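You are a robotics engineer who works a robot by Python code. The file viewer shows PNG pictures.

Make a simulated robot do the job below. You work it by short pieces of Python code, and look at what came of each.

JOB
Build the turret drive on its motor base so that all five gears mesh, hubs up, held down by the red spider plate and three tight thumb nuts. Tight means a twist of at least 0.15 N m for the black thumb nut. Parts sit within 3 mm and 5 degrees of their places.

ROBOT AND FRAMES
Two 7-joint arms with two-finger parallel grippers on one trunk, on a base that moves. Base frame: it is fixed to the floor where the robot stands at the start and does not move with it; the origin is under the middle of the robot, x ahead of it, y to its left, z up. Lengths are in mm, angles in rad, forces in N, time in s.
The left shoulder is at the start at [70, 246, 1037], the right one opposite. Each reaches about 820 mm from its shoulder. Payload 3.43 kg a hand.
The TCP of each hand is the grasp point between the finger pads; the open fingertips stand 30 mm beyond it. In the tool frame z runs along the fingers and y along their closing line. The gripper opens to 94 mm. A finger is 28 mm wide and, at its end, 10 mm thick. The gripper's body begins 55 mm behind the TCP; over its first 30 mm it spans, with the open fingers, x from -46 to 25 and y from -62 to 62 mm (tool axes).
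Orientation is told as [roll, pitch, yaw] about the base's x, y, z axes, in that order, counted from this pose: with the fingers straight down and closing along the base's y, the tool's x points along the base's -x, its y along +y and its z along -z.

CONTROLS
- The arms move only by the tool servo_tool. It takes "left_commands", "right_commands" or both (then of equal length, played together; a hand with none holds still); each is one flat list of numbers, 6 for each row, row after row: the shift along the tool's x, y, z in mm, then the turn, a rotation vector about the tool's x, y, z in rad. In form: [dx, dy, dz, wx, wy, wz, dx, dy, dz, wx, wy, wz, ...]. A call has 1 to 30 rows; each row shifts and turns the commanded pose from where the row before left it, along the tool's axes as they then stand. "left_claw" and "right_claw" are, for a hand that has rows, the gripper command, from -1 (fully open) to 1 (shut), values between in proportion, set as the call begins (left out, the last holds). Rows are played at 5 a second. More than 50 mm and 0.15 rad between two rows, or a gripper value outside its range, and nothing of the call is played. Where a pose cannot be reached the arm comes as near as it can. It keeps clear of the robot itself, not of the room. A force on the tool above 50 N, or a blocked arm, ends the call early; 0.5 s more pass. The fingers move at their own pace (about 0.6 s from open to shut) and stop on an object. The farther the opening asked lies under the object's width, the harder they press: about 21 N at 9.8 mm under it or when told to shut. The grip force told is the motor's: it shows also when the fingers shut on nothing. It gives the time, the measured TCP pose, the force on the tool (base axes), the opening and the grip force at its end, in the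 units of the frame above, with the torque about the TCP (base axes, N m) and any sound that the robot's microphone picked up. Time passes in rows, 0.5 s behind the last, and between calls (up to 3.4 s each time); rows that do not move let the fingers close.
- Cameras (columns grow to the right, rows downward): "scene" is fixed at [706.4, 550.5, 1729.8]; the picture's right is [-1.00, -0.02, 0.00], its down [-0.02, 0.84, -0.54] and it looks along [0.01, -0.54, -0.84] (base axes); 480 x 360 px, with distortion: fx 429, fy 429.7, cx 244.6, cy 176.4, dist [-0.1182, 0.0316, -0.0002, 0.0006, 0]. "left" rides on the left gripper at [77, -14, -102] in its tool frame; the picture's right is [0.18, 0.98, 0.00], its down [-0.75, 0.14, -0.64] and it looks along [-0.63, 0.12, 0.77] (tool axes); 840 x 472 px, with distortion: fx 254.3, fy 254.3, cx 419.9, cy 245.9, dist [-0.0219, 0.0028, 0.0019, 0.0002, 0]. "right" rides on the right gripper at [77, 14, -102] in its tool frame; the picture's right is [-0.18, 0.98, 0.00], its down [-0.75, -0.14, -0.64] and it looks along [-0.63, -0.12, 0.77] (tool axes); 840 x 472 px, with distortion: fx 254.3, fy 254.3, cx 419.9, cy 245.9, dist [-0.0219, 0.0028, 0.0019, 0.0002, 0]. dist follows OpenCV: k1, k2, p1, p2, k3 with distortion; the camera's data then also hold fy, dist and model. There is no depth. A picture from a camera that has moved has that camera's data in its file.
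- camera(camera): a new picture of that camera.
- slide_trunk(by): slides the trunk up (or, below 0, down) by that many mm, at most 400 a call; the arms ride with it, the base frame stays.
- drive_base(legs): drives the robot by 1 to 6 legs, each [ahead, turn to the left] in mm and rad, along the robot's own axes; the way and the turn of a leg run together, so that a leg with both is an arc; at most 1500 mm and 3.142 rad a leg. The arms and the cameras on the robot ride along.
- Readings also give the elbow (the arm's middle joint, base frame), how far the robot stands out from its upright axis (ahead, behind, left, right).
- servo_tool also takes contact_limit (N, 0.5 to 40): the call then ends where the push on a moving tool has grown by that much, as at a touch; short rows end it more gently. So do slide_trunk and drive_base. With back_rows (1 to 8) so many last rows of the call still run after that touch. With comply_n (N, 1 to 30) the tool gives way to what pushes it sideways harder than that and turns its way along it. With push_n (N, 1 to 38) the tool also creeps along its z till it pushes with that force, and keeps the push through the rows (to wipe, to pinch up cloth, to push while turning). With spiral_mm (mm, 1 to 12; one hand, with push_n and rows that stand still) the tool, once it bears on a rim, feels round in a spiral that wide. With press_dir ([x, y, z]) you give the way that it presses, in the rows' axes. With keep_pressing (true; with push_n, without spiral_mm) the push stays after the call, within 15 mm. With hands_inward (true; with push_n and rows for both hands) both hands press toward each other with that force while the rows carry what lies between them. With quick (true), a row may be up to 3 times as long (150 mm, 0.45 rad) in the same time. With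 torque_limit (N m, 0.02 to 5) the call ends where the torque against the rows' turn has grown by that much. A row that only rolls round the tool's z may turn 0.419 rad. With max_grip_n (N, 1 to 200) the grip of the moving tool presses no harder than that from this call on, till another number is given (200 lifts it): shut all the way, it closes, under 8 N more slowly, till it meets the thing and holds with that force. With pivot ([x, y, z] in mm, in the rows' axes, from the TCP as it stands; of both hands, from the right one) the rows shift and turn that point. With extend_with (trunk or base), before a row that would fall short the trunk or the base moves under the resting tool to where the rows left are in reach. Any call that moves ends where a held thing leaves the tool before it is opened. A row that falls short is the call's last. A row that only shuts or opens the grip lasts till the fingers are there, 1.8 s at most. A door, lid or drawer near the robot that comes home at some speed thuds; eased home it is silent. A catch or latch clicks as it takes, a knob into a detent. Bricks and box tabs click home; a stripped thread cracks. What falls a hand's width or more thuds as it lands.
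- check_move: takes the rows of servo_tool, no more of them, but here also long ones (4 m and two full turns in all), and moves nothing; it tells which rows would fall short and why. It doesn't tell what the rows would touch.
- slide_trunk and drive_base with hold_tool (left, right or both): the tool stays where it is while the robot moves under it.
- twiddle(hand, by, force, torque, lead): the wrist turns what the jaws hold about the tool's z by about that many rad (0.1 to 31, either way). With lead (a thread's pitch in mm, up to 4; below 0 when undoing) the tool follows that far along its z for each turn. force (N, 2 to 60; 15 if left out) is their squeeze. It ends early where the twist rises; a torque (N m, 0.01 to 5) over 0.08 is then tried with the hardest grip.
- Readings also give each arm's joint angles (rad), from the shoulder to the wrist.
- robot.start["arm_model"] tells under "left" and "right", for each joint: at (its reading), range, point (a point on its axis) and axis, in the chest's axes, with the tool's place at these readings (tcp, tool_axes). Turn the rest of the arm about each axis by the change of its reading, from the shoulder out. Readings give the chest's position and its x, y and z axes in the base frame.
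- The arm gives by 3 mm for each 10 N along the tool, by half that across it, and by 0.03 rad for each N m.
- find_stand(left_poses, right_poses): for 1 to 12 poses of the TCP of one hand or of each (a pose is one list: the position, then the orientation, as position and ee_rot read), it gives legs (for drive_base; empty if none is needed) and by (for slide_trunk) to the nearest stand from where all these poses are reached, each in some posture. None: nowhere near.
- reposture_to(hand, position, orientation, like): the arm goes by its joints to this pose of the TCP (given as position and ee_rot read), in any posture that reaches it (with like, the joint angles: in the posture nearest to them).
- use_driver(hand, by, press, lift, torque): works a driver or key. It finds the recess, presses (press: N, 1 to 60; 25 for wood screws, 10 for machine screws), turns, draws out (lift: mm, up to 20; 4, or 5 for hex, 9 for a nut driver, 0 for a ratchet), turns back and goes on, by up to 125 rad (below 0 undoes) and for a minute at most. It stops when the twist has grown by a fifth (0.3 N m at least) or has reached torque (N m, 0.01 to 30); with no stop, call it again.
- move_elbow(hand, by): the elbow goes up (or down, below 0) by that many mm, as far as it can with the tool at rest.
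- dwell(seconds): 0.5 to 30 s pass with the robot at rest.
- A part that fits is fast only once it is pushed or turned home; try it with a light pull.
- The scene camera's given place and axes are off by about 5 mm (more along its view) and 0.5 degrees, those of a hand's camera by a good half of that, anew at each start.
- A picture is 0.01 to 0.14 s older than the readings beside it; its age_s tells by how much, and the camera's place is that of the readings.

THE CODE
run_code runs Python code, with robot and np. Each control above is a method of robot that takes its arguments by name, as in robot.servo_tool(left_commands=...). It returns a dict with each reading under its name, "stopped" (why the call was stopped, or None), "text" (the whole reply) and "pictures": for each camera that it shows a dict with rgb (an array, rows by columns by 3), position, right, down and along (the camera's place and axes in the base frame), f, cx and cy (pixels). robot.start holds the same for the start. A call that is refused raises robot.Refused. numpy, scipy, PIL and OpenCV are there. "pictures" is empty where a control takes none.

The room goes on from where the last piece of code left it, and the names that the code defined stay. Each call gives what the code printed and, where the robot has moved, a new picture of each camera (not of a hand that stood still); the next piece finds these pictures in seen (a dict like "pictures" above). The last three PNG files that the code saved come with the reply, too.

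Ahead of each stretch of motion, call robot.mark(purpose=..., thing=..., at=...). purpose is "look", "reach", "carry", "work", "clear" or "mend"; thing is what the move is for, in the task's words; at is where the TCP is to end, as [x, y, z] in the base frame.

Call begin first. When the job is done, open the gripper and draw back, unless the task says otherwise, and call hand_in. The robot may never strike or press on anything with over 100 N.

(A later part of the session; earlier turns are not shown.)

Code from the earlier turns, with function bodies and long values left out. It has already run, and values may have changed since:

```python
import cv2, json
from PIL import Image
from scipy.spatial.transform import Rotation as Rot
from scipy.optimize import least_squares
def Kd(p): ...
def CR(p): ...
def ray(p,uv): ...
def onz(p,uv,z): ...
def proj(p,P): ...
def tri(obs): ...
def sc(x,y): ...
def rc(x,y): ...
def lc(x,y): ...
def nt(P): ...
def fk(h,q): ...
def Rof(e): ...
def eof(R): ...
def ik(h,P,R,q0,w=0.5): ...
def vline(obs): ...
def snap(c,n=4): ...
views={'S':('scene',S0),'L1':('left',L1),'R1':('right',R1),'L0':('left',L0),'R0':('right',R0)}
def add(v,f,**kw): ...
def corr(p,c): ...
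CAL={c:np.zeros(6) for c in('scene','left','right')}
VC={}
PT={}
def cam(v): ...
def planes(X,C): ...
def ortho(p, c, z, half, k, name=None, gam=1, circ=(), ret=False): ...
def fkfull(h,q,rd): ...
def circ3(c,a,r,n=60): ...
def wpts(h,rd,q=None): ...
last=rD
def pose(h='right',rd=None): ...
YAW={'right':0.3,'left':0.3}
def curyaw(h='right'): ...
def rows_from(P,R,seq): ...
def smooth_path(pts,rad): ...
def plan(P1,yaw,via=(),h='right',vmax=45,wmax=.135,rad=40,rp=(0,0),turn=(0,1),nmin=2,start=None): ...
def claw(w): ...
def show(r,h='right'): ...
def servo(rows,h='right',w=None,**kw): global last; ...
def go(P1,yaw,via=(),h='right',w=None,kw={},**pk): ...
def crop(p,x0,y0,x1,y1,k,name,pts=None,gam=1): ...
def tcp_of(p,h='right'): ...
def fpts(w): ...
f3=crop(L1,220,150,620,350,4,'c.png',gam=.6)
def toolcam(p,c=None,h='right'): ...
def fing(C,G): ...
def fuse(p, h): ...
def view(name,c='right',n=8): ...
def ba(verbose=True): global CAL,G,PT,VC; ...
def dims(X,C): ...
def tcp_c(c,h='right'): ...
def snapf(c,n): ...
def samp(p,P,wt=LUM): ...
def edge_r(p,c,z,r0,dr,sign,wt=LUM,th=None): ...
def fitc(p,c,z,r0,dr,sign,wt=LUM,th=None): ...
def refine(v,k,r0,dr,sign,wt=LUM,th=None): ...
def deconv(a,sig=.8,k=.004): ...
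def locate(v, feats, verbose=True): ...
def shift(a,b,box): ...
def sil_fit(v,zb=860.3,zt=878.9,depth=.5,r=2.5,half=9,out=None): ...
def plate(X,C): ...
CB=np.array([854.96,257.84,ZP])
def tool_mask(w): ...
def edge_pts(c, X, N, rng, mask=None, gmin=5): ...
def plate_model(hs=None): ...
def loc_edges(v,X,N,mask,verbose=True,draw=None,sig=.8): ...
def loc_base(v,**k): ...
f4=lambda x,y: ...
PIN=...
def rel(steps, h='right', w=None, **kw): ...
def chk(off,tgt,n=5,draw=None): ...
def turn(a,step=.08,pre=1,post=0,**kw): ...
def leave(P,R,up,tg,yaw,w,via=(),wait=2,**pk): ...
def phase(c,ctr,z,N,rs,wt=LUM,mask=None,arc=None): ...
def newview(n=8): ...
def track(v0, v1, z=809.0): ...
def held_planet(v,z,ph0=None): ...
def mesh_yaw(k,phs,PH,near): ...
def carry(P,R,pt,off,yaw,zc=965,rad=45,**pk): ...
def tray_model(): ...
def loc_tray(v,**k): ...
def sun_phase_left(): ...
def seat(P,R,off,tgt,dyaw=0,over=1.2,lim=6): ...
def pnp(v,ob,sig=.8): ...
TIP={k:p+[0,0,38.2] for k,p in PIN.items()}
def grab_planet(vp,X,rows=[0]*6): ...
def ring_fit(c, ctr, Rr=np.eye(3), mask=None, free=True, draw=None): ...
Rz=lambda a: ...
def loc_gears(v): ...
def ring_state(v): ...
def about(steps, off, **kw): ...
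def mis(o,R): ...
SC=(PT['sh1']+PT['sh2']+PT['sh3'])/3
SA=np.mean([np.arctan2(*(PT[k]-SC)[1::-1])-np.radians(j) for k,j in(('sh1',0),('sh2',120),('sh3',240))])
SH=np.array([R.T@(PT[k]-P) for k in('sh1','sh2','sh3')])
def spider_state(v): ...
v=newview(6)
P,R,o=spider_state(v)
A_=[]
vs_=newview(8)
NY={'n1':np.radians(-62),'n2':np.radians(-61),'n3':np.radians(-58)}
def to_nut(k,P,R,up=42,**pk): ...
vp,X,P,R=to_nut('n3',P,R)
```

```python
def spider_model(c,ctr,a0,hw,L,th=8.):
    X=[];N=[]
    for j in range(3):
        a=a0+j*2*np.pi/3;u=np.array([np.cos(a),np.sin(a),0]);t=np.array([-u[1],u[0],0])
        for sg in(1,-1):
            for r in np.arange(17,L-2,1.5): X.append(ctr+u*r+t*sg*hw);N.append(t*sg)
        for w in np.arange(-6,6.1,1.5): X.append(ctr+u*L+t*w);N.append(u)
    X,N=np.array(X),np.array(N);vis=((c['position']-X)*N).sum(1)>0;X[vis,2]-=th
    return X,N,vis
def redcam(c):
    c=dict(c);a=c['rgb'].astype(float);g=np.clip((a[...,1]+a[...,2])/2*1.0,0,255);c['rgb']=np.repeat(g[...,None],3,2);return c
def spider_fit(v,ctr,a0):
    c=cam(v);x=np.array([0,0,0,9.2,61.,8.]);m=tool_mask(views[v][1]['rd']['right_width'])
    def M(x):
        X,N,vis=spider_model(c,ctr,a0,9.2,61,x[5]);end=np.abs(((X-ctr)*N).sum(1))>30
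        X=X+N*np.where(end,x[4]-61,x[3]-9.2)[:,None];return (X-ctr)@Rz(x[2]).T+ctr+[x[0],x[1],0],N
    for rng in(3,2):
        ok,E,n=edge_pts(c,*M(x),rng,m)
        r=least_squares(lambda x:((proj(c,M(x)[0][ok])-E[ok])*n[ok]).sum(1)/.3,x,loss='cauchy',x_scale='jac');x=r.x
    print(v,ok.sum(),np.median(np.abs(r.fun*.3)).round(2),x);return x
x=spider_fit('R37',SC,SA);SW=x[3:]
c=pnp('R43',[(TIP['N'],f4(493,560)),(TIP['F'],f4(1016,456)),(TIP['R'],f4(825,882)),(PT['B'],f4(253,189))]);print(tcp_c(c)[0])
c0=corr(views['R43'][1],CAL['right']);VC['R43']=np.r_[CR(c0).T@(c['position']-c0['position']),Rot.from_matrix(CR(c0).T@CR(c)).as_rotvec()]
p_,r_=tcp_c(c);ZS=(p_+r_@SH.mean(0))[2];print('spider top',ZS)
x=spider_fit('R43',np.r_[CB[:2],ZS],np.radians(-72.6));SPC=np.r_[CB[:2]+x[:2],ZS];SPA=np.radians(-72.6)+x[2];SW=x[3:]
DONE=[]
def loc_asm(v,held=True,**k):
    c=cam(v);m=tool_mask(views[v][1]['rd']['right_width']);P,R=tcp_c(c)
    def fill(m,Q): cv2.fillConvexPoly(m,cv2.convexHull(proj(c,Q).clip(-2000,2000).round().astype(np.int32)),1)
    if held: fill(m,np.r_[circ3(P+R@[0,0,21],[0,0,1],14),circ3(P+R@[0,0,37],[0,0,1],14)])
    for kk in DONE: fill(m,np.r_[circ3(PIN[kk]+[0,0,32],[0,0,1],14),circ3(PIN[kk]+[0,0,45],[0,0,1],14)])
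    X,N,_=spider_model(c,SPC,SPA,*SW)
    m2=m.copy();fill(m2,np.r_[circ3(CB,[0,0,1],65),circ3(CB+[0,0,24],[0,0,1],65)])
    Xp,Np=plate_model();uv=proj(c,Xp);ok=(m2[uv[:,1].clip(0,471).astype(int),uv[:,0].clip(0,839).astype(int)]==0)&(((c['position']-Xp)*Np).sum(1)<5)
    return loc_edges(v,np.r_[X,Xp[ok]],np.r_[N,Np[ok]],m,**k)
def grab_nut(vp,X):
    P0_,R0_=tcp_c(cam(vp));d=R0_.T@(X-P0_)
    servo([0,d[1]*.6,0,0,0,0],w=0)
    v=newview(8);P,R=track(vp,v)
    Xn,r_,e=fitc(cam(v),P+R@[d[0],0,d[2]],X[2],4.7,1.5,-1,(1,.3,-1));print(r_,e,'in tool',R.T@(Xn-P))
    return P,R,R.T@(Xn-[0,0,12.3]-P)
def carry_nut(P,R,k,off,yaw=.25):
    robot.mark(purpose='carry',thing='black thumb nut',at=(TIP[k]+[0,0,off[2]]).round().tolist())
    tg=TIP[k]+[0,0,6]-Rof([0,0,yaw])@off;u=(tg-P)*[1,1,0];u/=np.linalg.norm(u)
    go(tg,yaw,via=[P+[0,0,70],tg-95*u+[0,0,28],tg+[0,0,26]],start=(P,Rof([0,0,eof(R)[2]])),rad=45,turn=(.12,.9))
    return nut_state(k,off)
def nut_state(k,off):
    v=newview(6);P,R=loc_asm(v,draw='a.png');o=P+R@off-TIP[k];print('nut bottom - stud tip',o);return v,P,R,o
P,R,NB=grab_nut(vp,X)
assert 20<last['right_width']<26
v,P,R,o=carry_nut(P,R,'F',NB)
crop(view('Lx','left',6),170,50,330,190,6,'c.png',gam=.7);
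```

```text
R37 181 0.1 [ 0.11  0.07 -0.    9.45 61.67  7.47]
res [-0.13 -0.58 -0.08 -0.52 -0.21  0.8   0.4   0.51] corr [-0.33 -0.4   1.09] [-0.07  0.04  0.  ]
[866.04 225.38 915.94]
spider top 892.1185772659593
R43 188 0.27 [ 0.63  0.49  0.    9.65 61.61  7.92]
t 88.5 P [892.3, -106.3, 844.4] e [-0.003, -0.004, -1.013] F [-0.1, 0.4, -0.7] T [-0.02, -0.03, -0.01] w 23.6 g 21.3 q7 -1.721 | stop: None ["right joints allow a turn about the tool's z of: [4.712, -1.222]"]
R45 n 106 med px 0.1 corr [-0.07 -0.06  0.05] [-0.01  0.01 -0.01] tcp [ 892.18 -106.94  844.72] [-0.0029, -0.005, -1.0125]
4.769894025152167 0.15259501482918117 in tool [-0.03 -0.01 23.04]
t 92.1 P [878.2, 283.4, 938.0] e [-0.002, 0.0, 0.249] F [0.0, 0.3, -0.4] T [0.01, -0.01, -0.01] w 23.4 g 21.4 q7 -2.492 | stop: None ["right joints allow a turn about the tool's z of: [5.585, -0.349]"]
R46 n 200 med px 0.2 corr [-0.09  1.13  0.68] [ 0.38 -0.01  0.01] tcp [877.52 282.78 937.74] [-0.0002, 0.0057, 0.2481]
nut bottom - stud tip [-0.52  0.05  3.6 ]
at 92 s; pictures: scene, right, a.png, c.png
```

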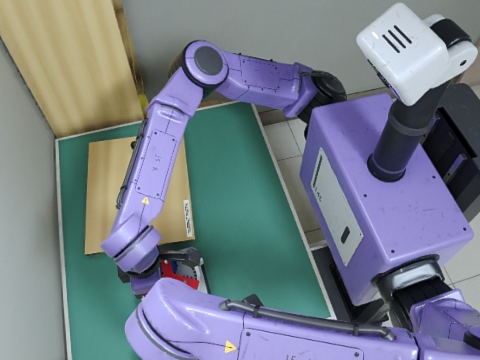

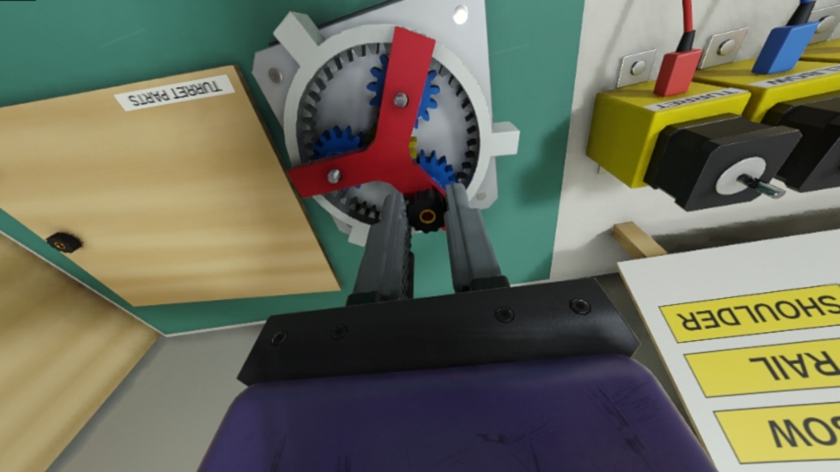

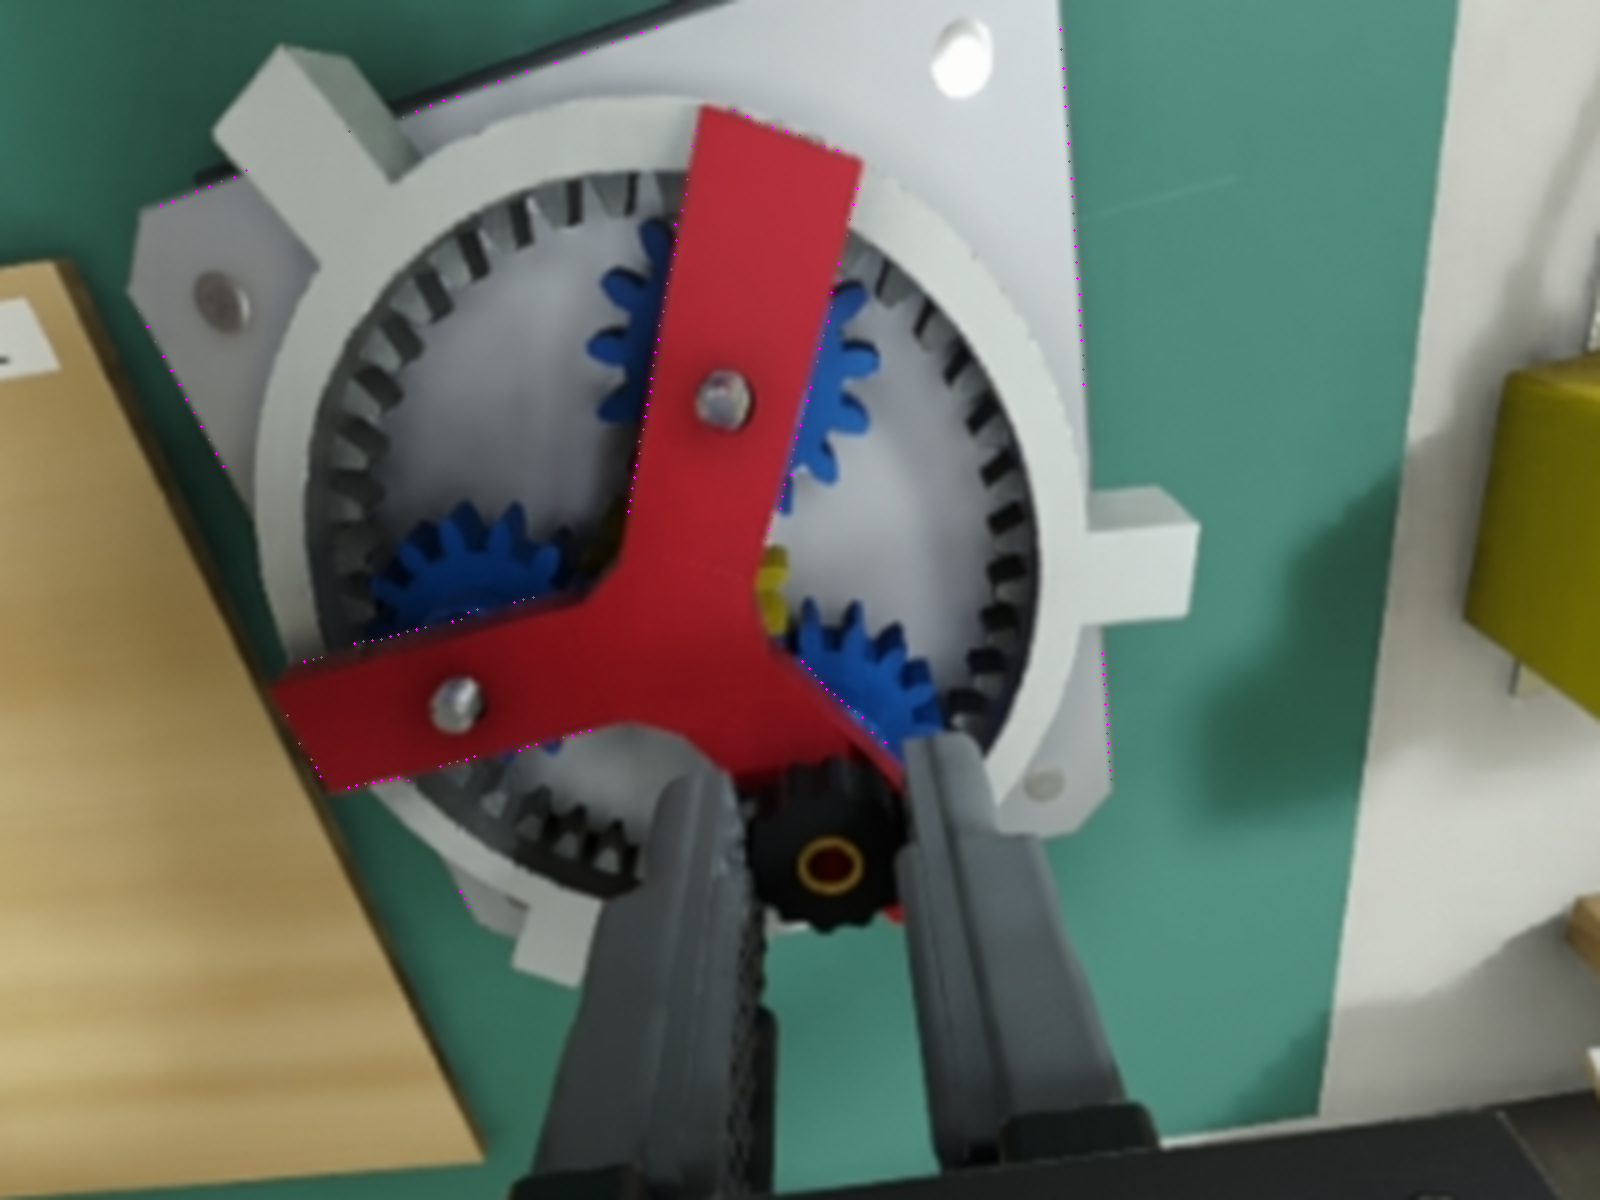

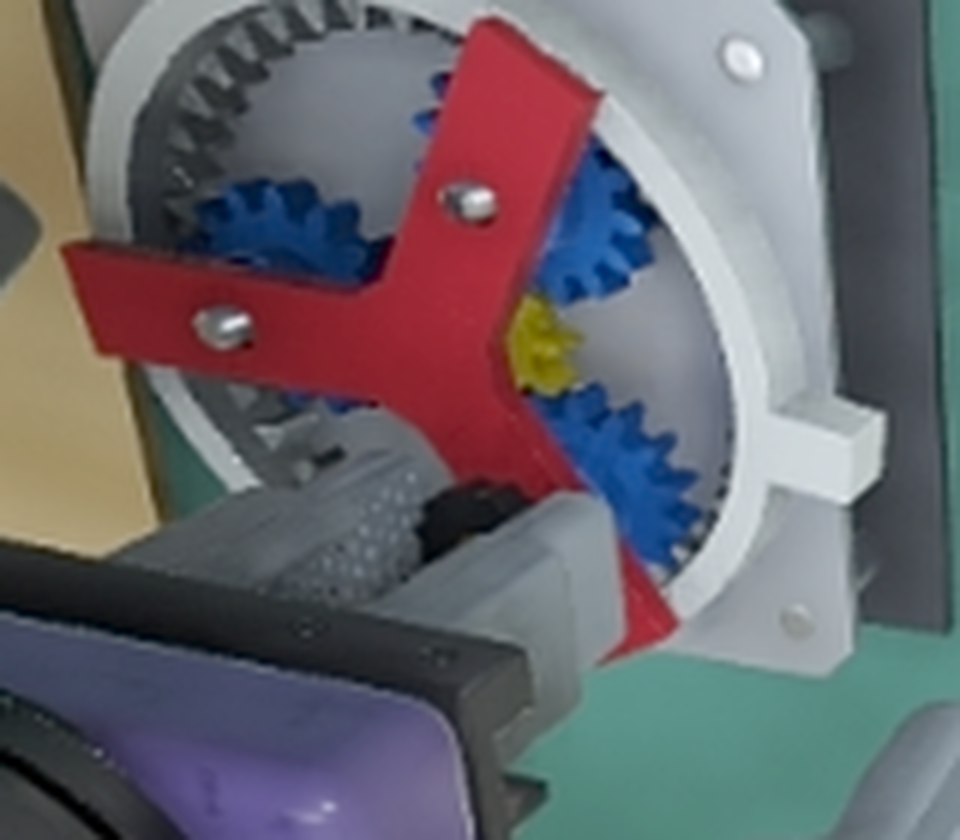

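```python
c=pnp(v,[(TIP['N'],f4(722,403)),(TIP['R'],f4(449,712)),(PT['A'],f4(222,302)),(PT['B'],f4(962,59)),(PT['C'],f4(1044,786))]);p_,r_=tcp_c(c);o2=p_+r_@NB-TIP['F'];print(o2)
m=tri([(cam(v),(778,191)),(cam('L1'),f3(703,150))]);print('motor shaft',m,np.hypot(*(m[0]-TIP['F'])[:2]))
m=tri([(cam(v),(618,262)),(cam('L1'),f3(652,307)),(cam('R1'),(606,207))]);print('chart corner',m,np.hypot(*(m[0]-TIP['F'])[:2]))
o=(o+o2)/2
rel([(-o[0]*.7,-o[1]*.7,-1)]+[(0,0,-1.2)]*8,contact_limit=4)
v,P,R,o=nut_state('F',NB)
```

```text
res [-0.12  0.8   0.37  0.52 -0.25 -0.72 -0.01 -0.07  0.03 -0.85] corr [-0.12  0.52 -0.29] [ 0.08 -0.02 -0.03]
[-0.88 -0.05  4.37]
motor shaft (array([843.94, 454.02, 927.53]), [array([-0.7,  2.4]), array([ 0.3, -0.9])]) 174.64841670559014
chart corner (array([954.45, 475.64, 860.62]), [array([-0.5,  1.4]), array([ 0.4, -0.6]), array([ 0.1, -0.1])]) 207.61941399759996
t 94.0 P [878.9, 284.1, 933.5] e [-0.002, 0.003, 0.248] F [-2.1, -0.4, -0.1] T [-0.04, 0.08, 0.02] w 23.4 g 20.8 q7 -2.494 | stop: stopped in row 7 (right hand): the force on the tool changed by as much as was asked; the commanded pose now lies on the row's line, as far along as the tool got ["right joints allow a turn about the tool's z of: [5.585, -0.349]", "stopped in row 7 (right hand): the force on the tool changed by as much as was asked; the commanded pose now lies on the row's line, as far along as the tool got"]
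R47 n 189 med px 0.18 corr [-0.3   0.08  0.89] [ 0.25  0.   -0.02] tcp [879.09 283.11 932.81] [-0.0014, 0.0067, 0.247]
nut bottom - stud tip [ 1.03  0.33 -1.33]
at 94 s; pictures: scene, right, a.png
```

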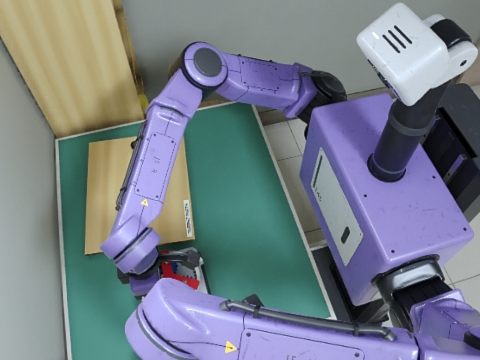

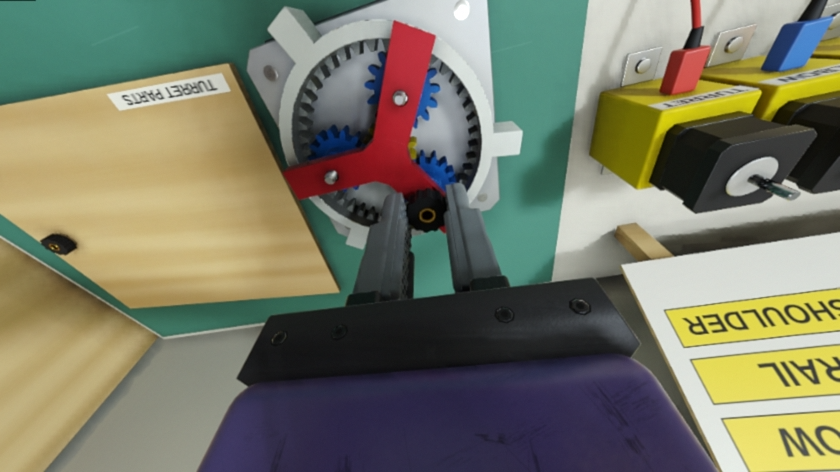

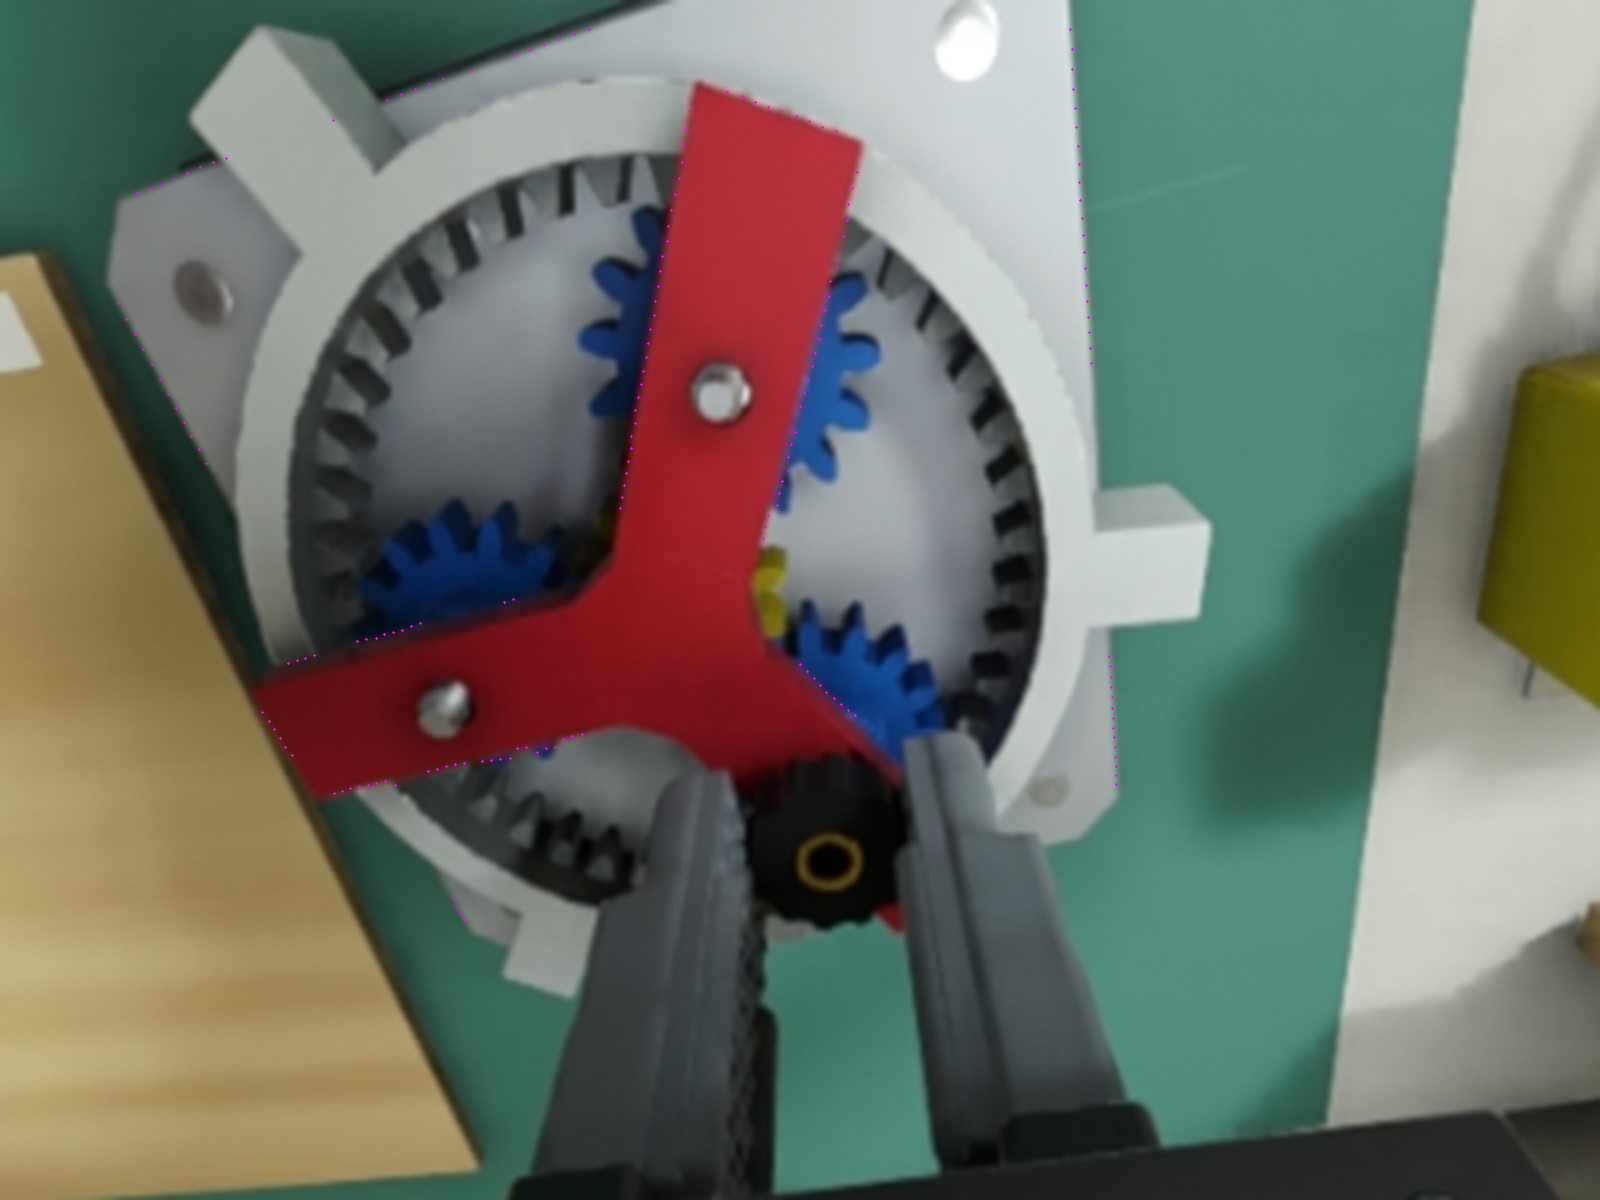

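```python
robot.mark(purpose='work',thing='black thumb nut',at=[878,283,928])
def start_nut(d,a=5.3,push=4):
    P,R=pose();t=R.T@np.array([d[0],d[1],0]);y0=YAW['right']
    n=int(np.ceil((a-.5)/.4));st=[.1,.2]+[(a-.5)/n]*n+[.2]
    servo([t[0],t[1],0,0,0,0]+sum([[0,0,0,0,0,x] for x in st],[]),push_n=push,torque_limit=.15)
    YAW['right']=-2.2-last['right_joint angles'][6];YAW['right']=curyaw()
start_nut((-.8,-.2))
v,P,R,o=nut_state('F',NB)
crop(view('Lx','left',6),170,50,330,190,6,'c.png',gam=.7);
```

```text
t 97.8 P [877.9, 283.7, 930.4] e [0.002, -0.002, 1.232] F [-1.3, 2.2, 4.9] T [-0.02, 0.05, 0.03] w 23.4 g 21.3 q7 2.805 | stop: None ["right joints allow a turn about the tool's z of: [0.175, -5.76]"]
R48 n 189 med px 0.21 corr [0.27 2.71 1.52] [ 0.85 -0.09 -0.02] tcp [878.38 284.5  930.33] [0.0027, 0.0126, 1.2315]
nut bottom - stud tip [ 0.31  1.41 -3.81]
at 98 s; pictures: scene, right, a.png, c.png
```

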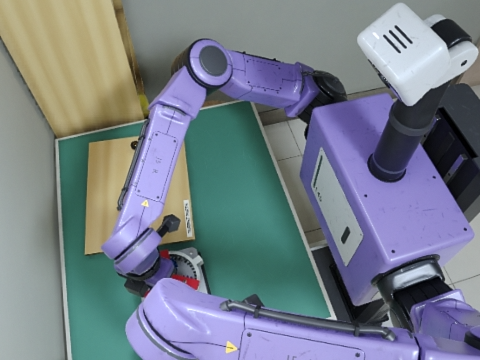

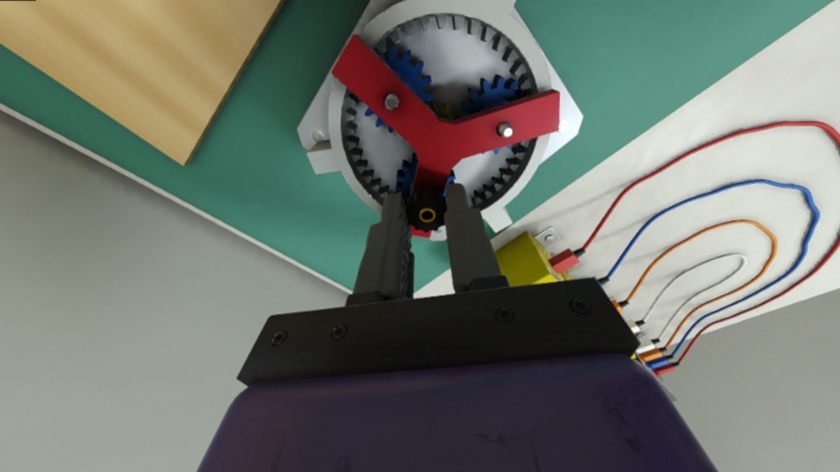

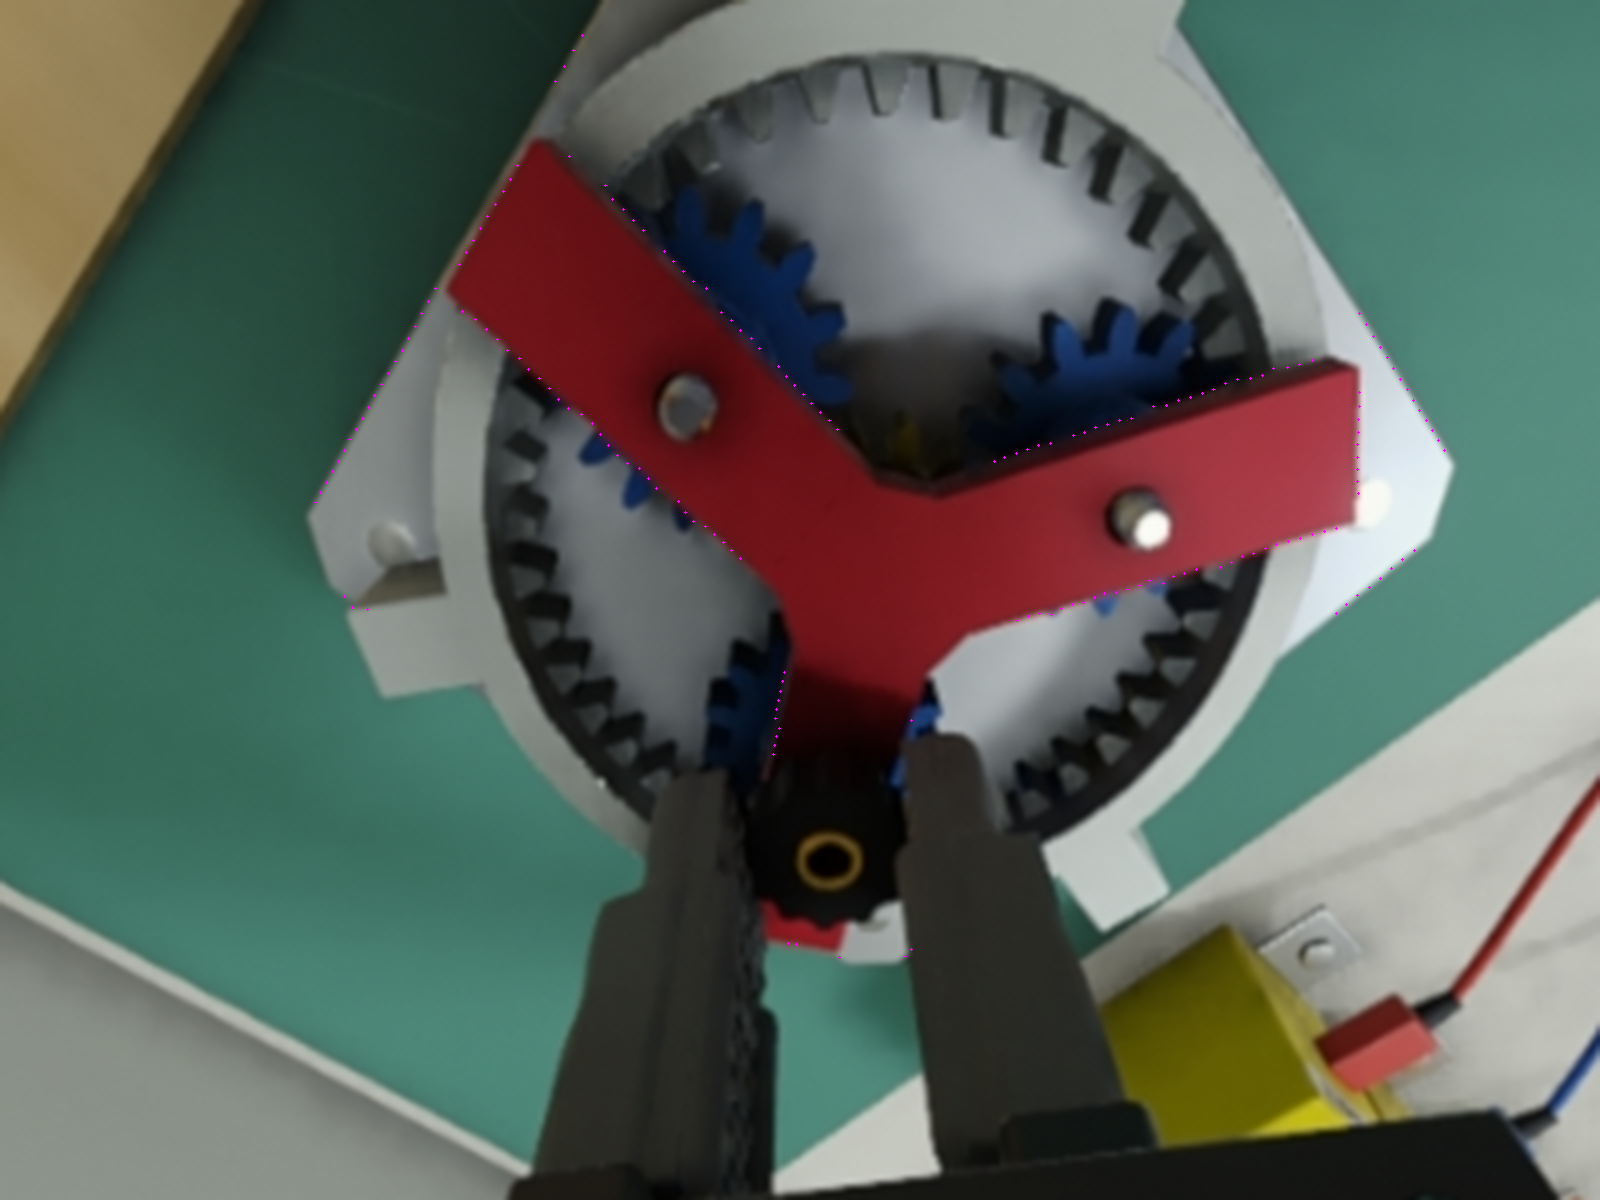

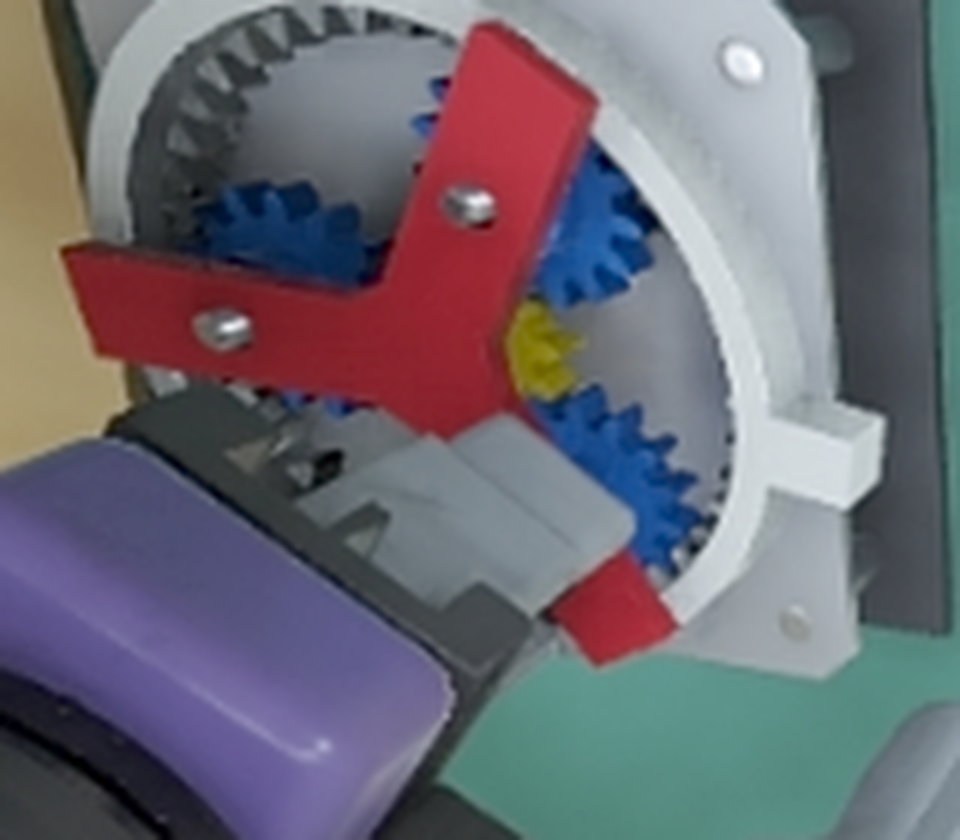

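```python
def twid(by=31,torque=.25,lead=1.0,**k):
    global last
    last=robot.twiddle(hand='right',by=by,torque=torque,lead=lead,**k);show(last)
    YAW['right']=-2.2-last['right_joint angles'][6];YAW['right']=curyaw()
twid()
v,P,R,o=nut_state('F',NB)
crop(view('Lx','left',6),170,50,330,190,6,'c.png',gam=.7);
```

```text
t 155.6 P [878.9, 282.5, 926.7] e [0.003, -0.009, -2.375] F [-0.2, -0.1, 0.1] T [-0.01, 0.01, 0.01] w 37.5 g 0.0 q7 0.134 | stop: the twist at the wrist rose to the torque asked for ['fingers rolled: 20.176', 'strokes: 10', 'stopped: the twist at the wrist rose to the torque asked for']
R49 n 101 med px 0.18 corr [-2.44 -0.01  1.43] [0.   0.48 0.01] tcp [877.52 283.4  925.78] [0.0084, -0.0103, -2.3701]
nut bottom - stud tip [-0.3   0.26 -8.36]
at 156 s; pictures: scene, right, a.png, c.png
```

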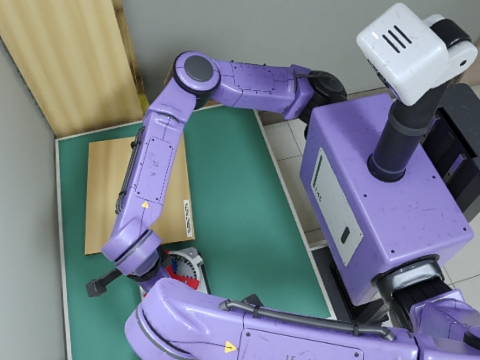

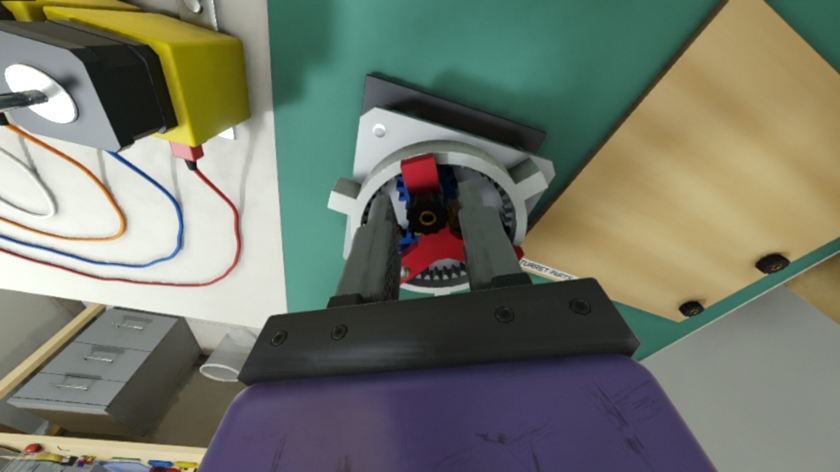

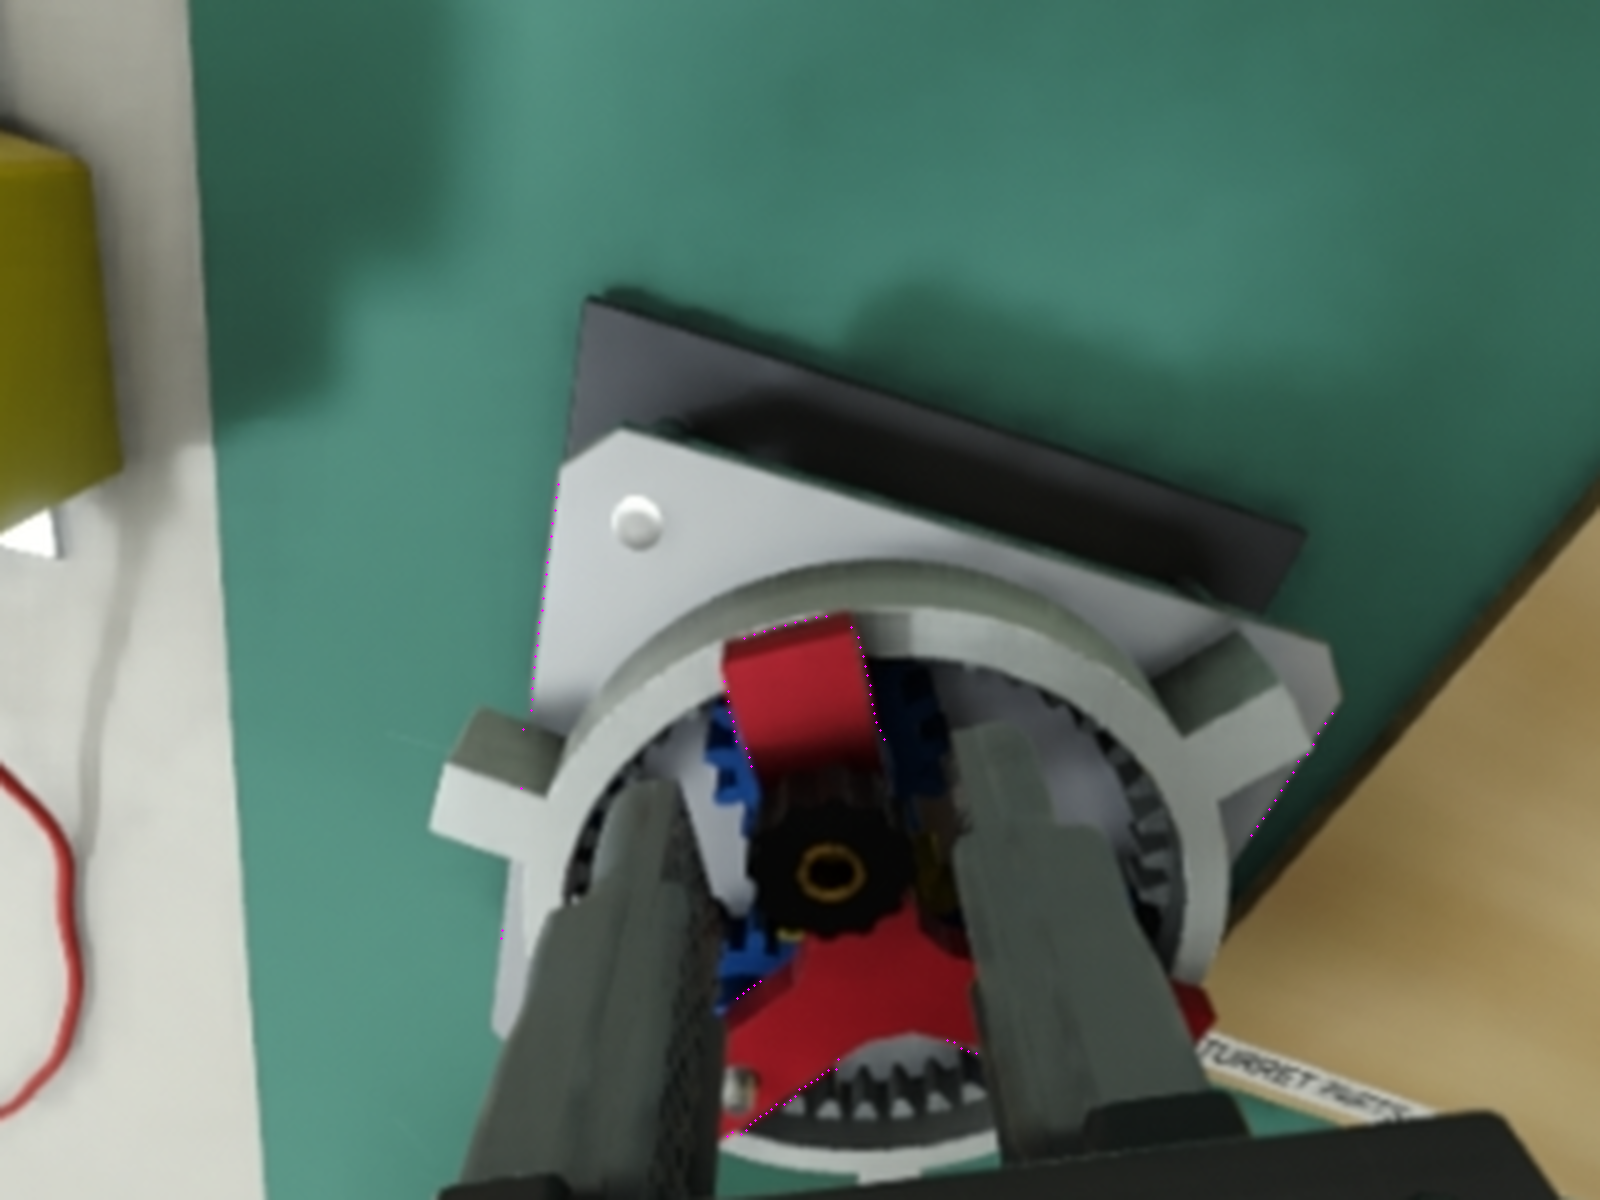

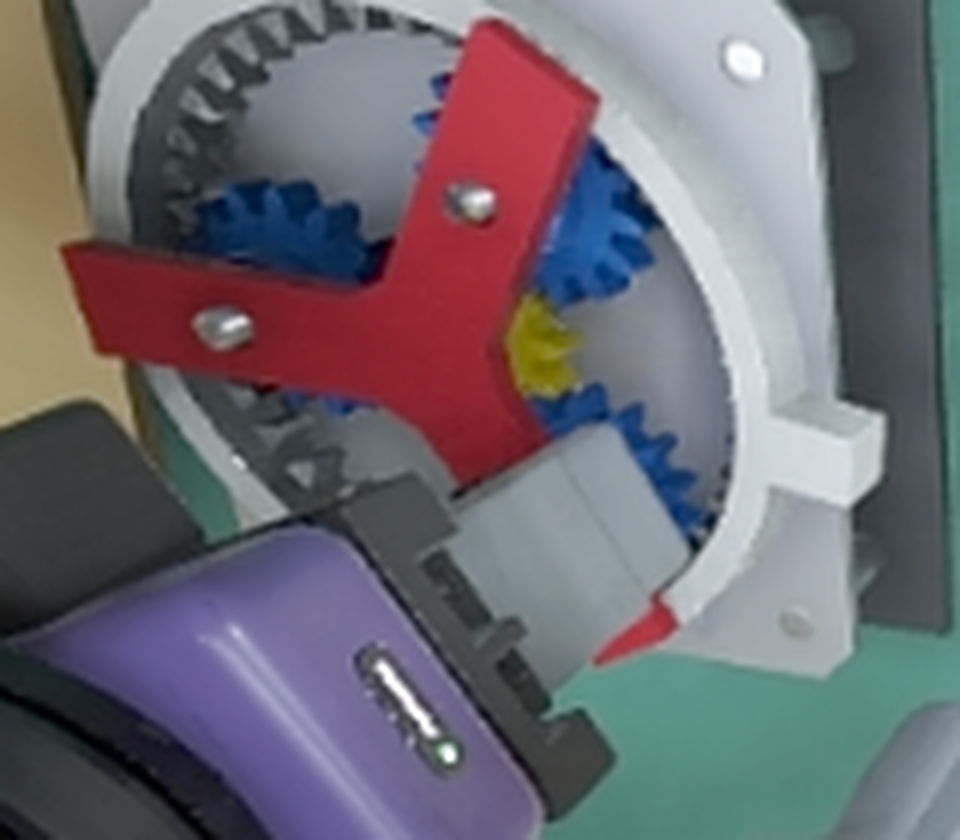

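```python
DONE.append('F')
P,R=pose()
vp,X,P,R=to_nut('n2',P,R,up=45,turn=(.1,.85))
def nut_heights():
    view('Lx','left',12);c=cam('Lx')
    # tie the left picture to the plate's outline first
    Xp,Np=plate_model();m=np.zeros((472,840),np.uint8)
    cv2.fillConvexPoly(m,cv2.convexHull(proj(c,np.r_[circ3(CB,[0,0,1],66),circ3(CB+[0,0,32],[0,0,1],66)]).round().astype(np.int32)),1)
    ok,E,n=edge_pts(c,Xp,Np,2,m);sh=least_squares(lambda x:((proj(c,Xp[ok])+x-E[ok])*n[ok]).sum(1),[0,0],loss='cauchy',f_scale=.3).x
    c['cx']+=sh[0];c['cy']+=sh[1];pts=[]
    for k in DONE:
        Xn,r_,e=fitc(c,PIN[k],ZS+12.2,4.7,2,-1,(1,.3,-1));uv=proj(c,Xn)
        zs=np.arange(898,912,.1);dd=np.linalg.norm(proj(c,[[*PIN[k][:2],z] for z in zs])-uv,axis=1);print(k,'top',zs[dd.argmin()].round(1),'expected',round(ZS+12.2,1),dd.min().round(2),round(r_,1),sh)
        pts+=list(proj(c,circ3(np.r_[PIN[k][:2],ZS+12.2],[0,0,1],12)))+list(proj(c,circ3(np.r_[PIN[k][:2],ZS],[0,0,1],12)))
    crop(c,170,50,330,190,7,'c.png',pts,gam=.6)
nut_heights()
```

```text
t 159.3 P [905.6, -145.3, 839.4] e [-0.004, 0.008, -1.065] F [-0.3, 0.1, -0.3] T [-0.01, -0.02, -0.01] w 37.5 g 0.0 q7 -1.857 | stop: None ["right joints allow a turn about the tool's z of: [4.712, -1.047]"]
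R50 n 132 med px 0.1 corr [-0.01  0.27 -0.18] [-0.    0.01 -0.03] tcp [ 905.76 -145.34  840.92] [-0.0043, 0.007, -1.0646]
[ 907.84 -148.16  821.65] 4.770806804834167 0.1132165040524192 in tool [-3.61  0.53 19.24]
F top 905.6 expected 904.3 0.28 4.9 [0.18 1.01]
at 159 s; pictures: scene, right, a.png, c.png
```

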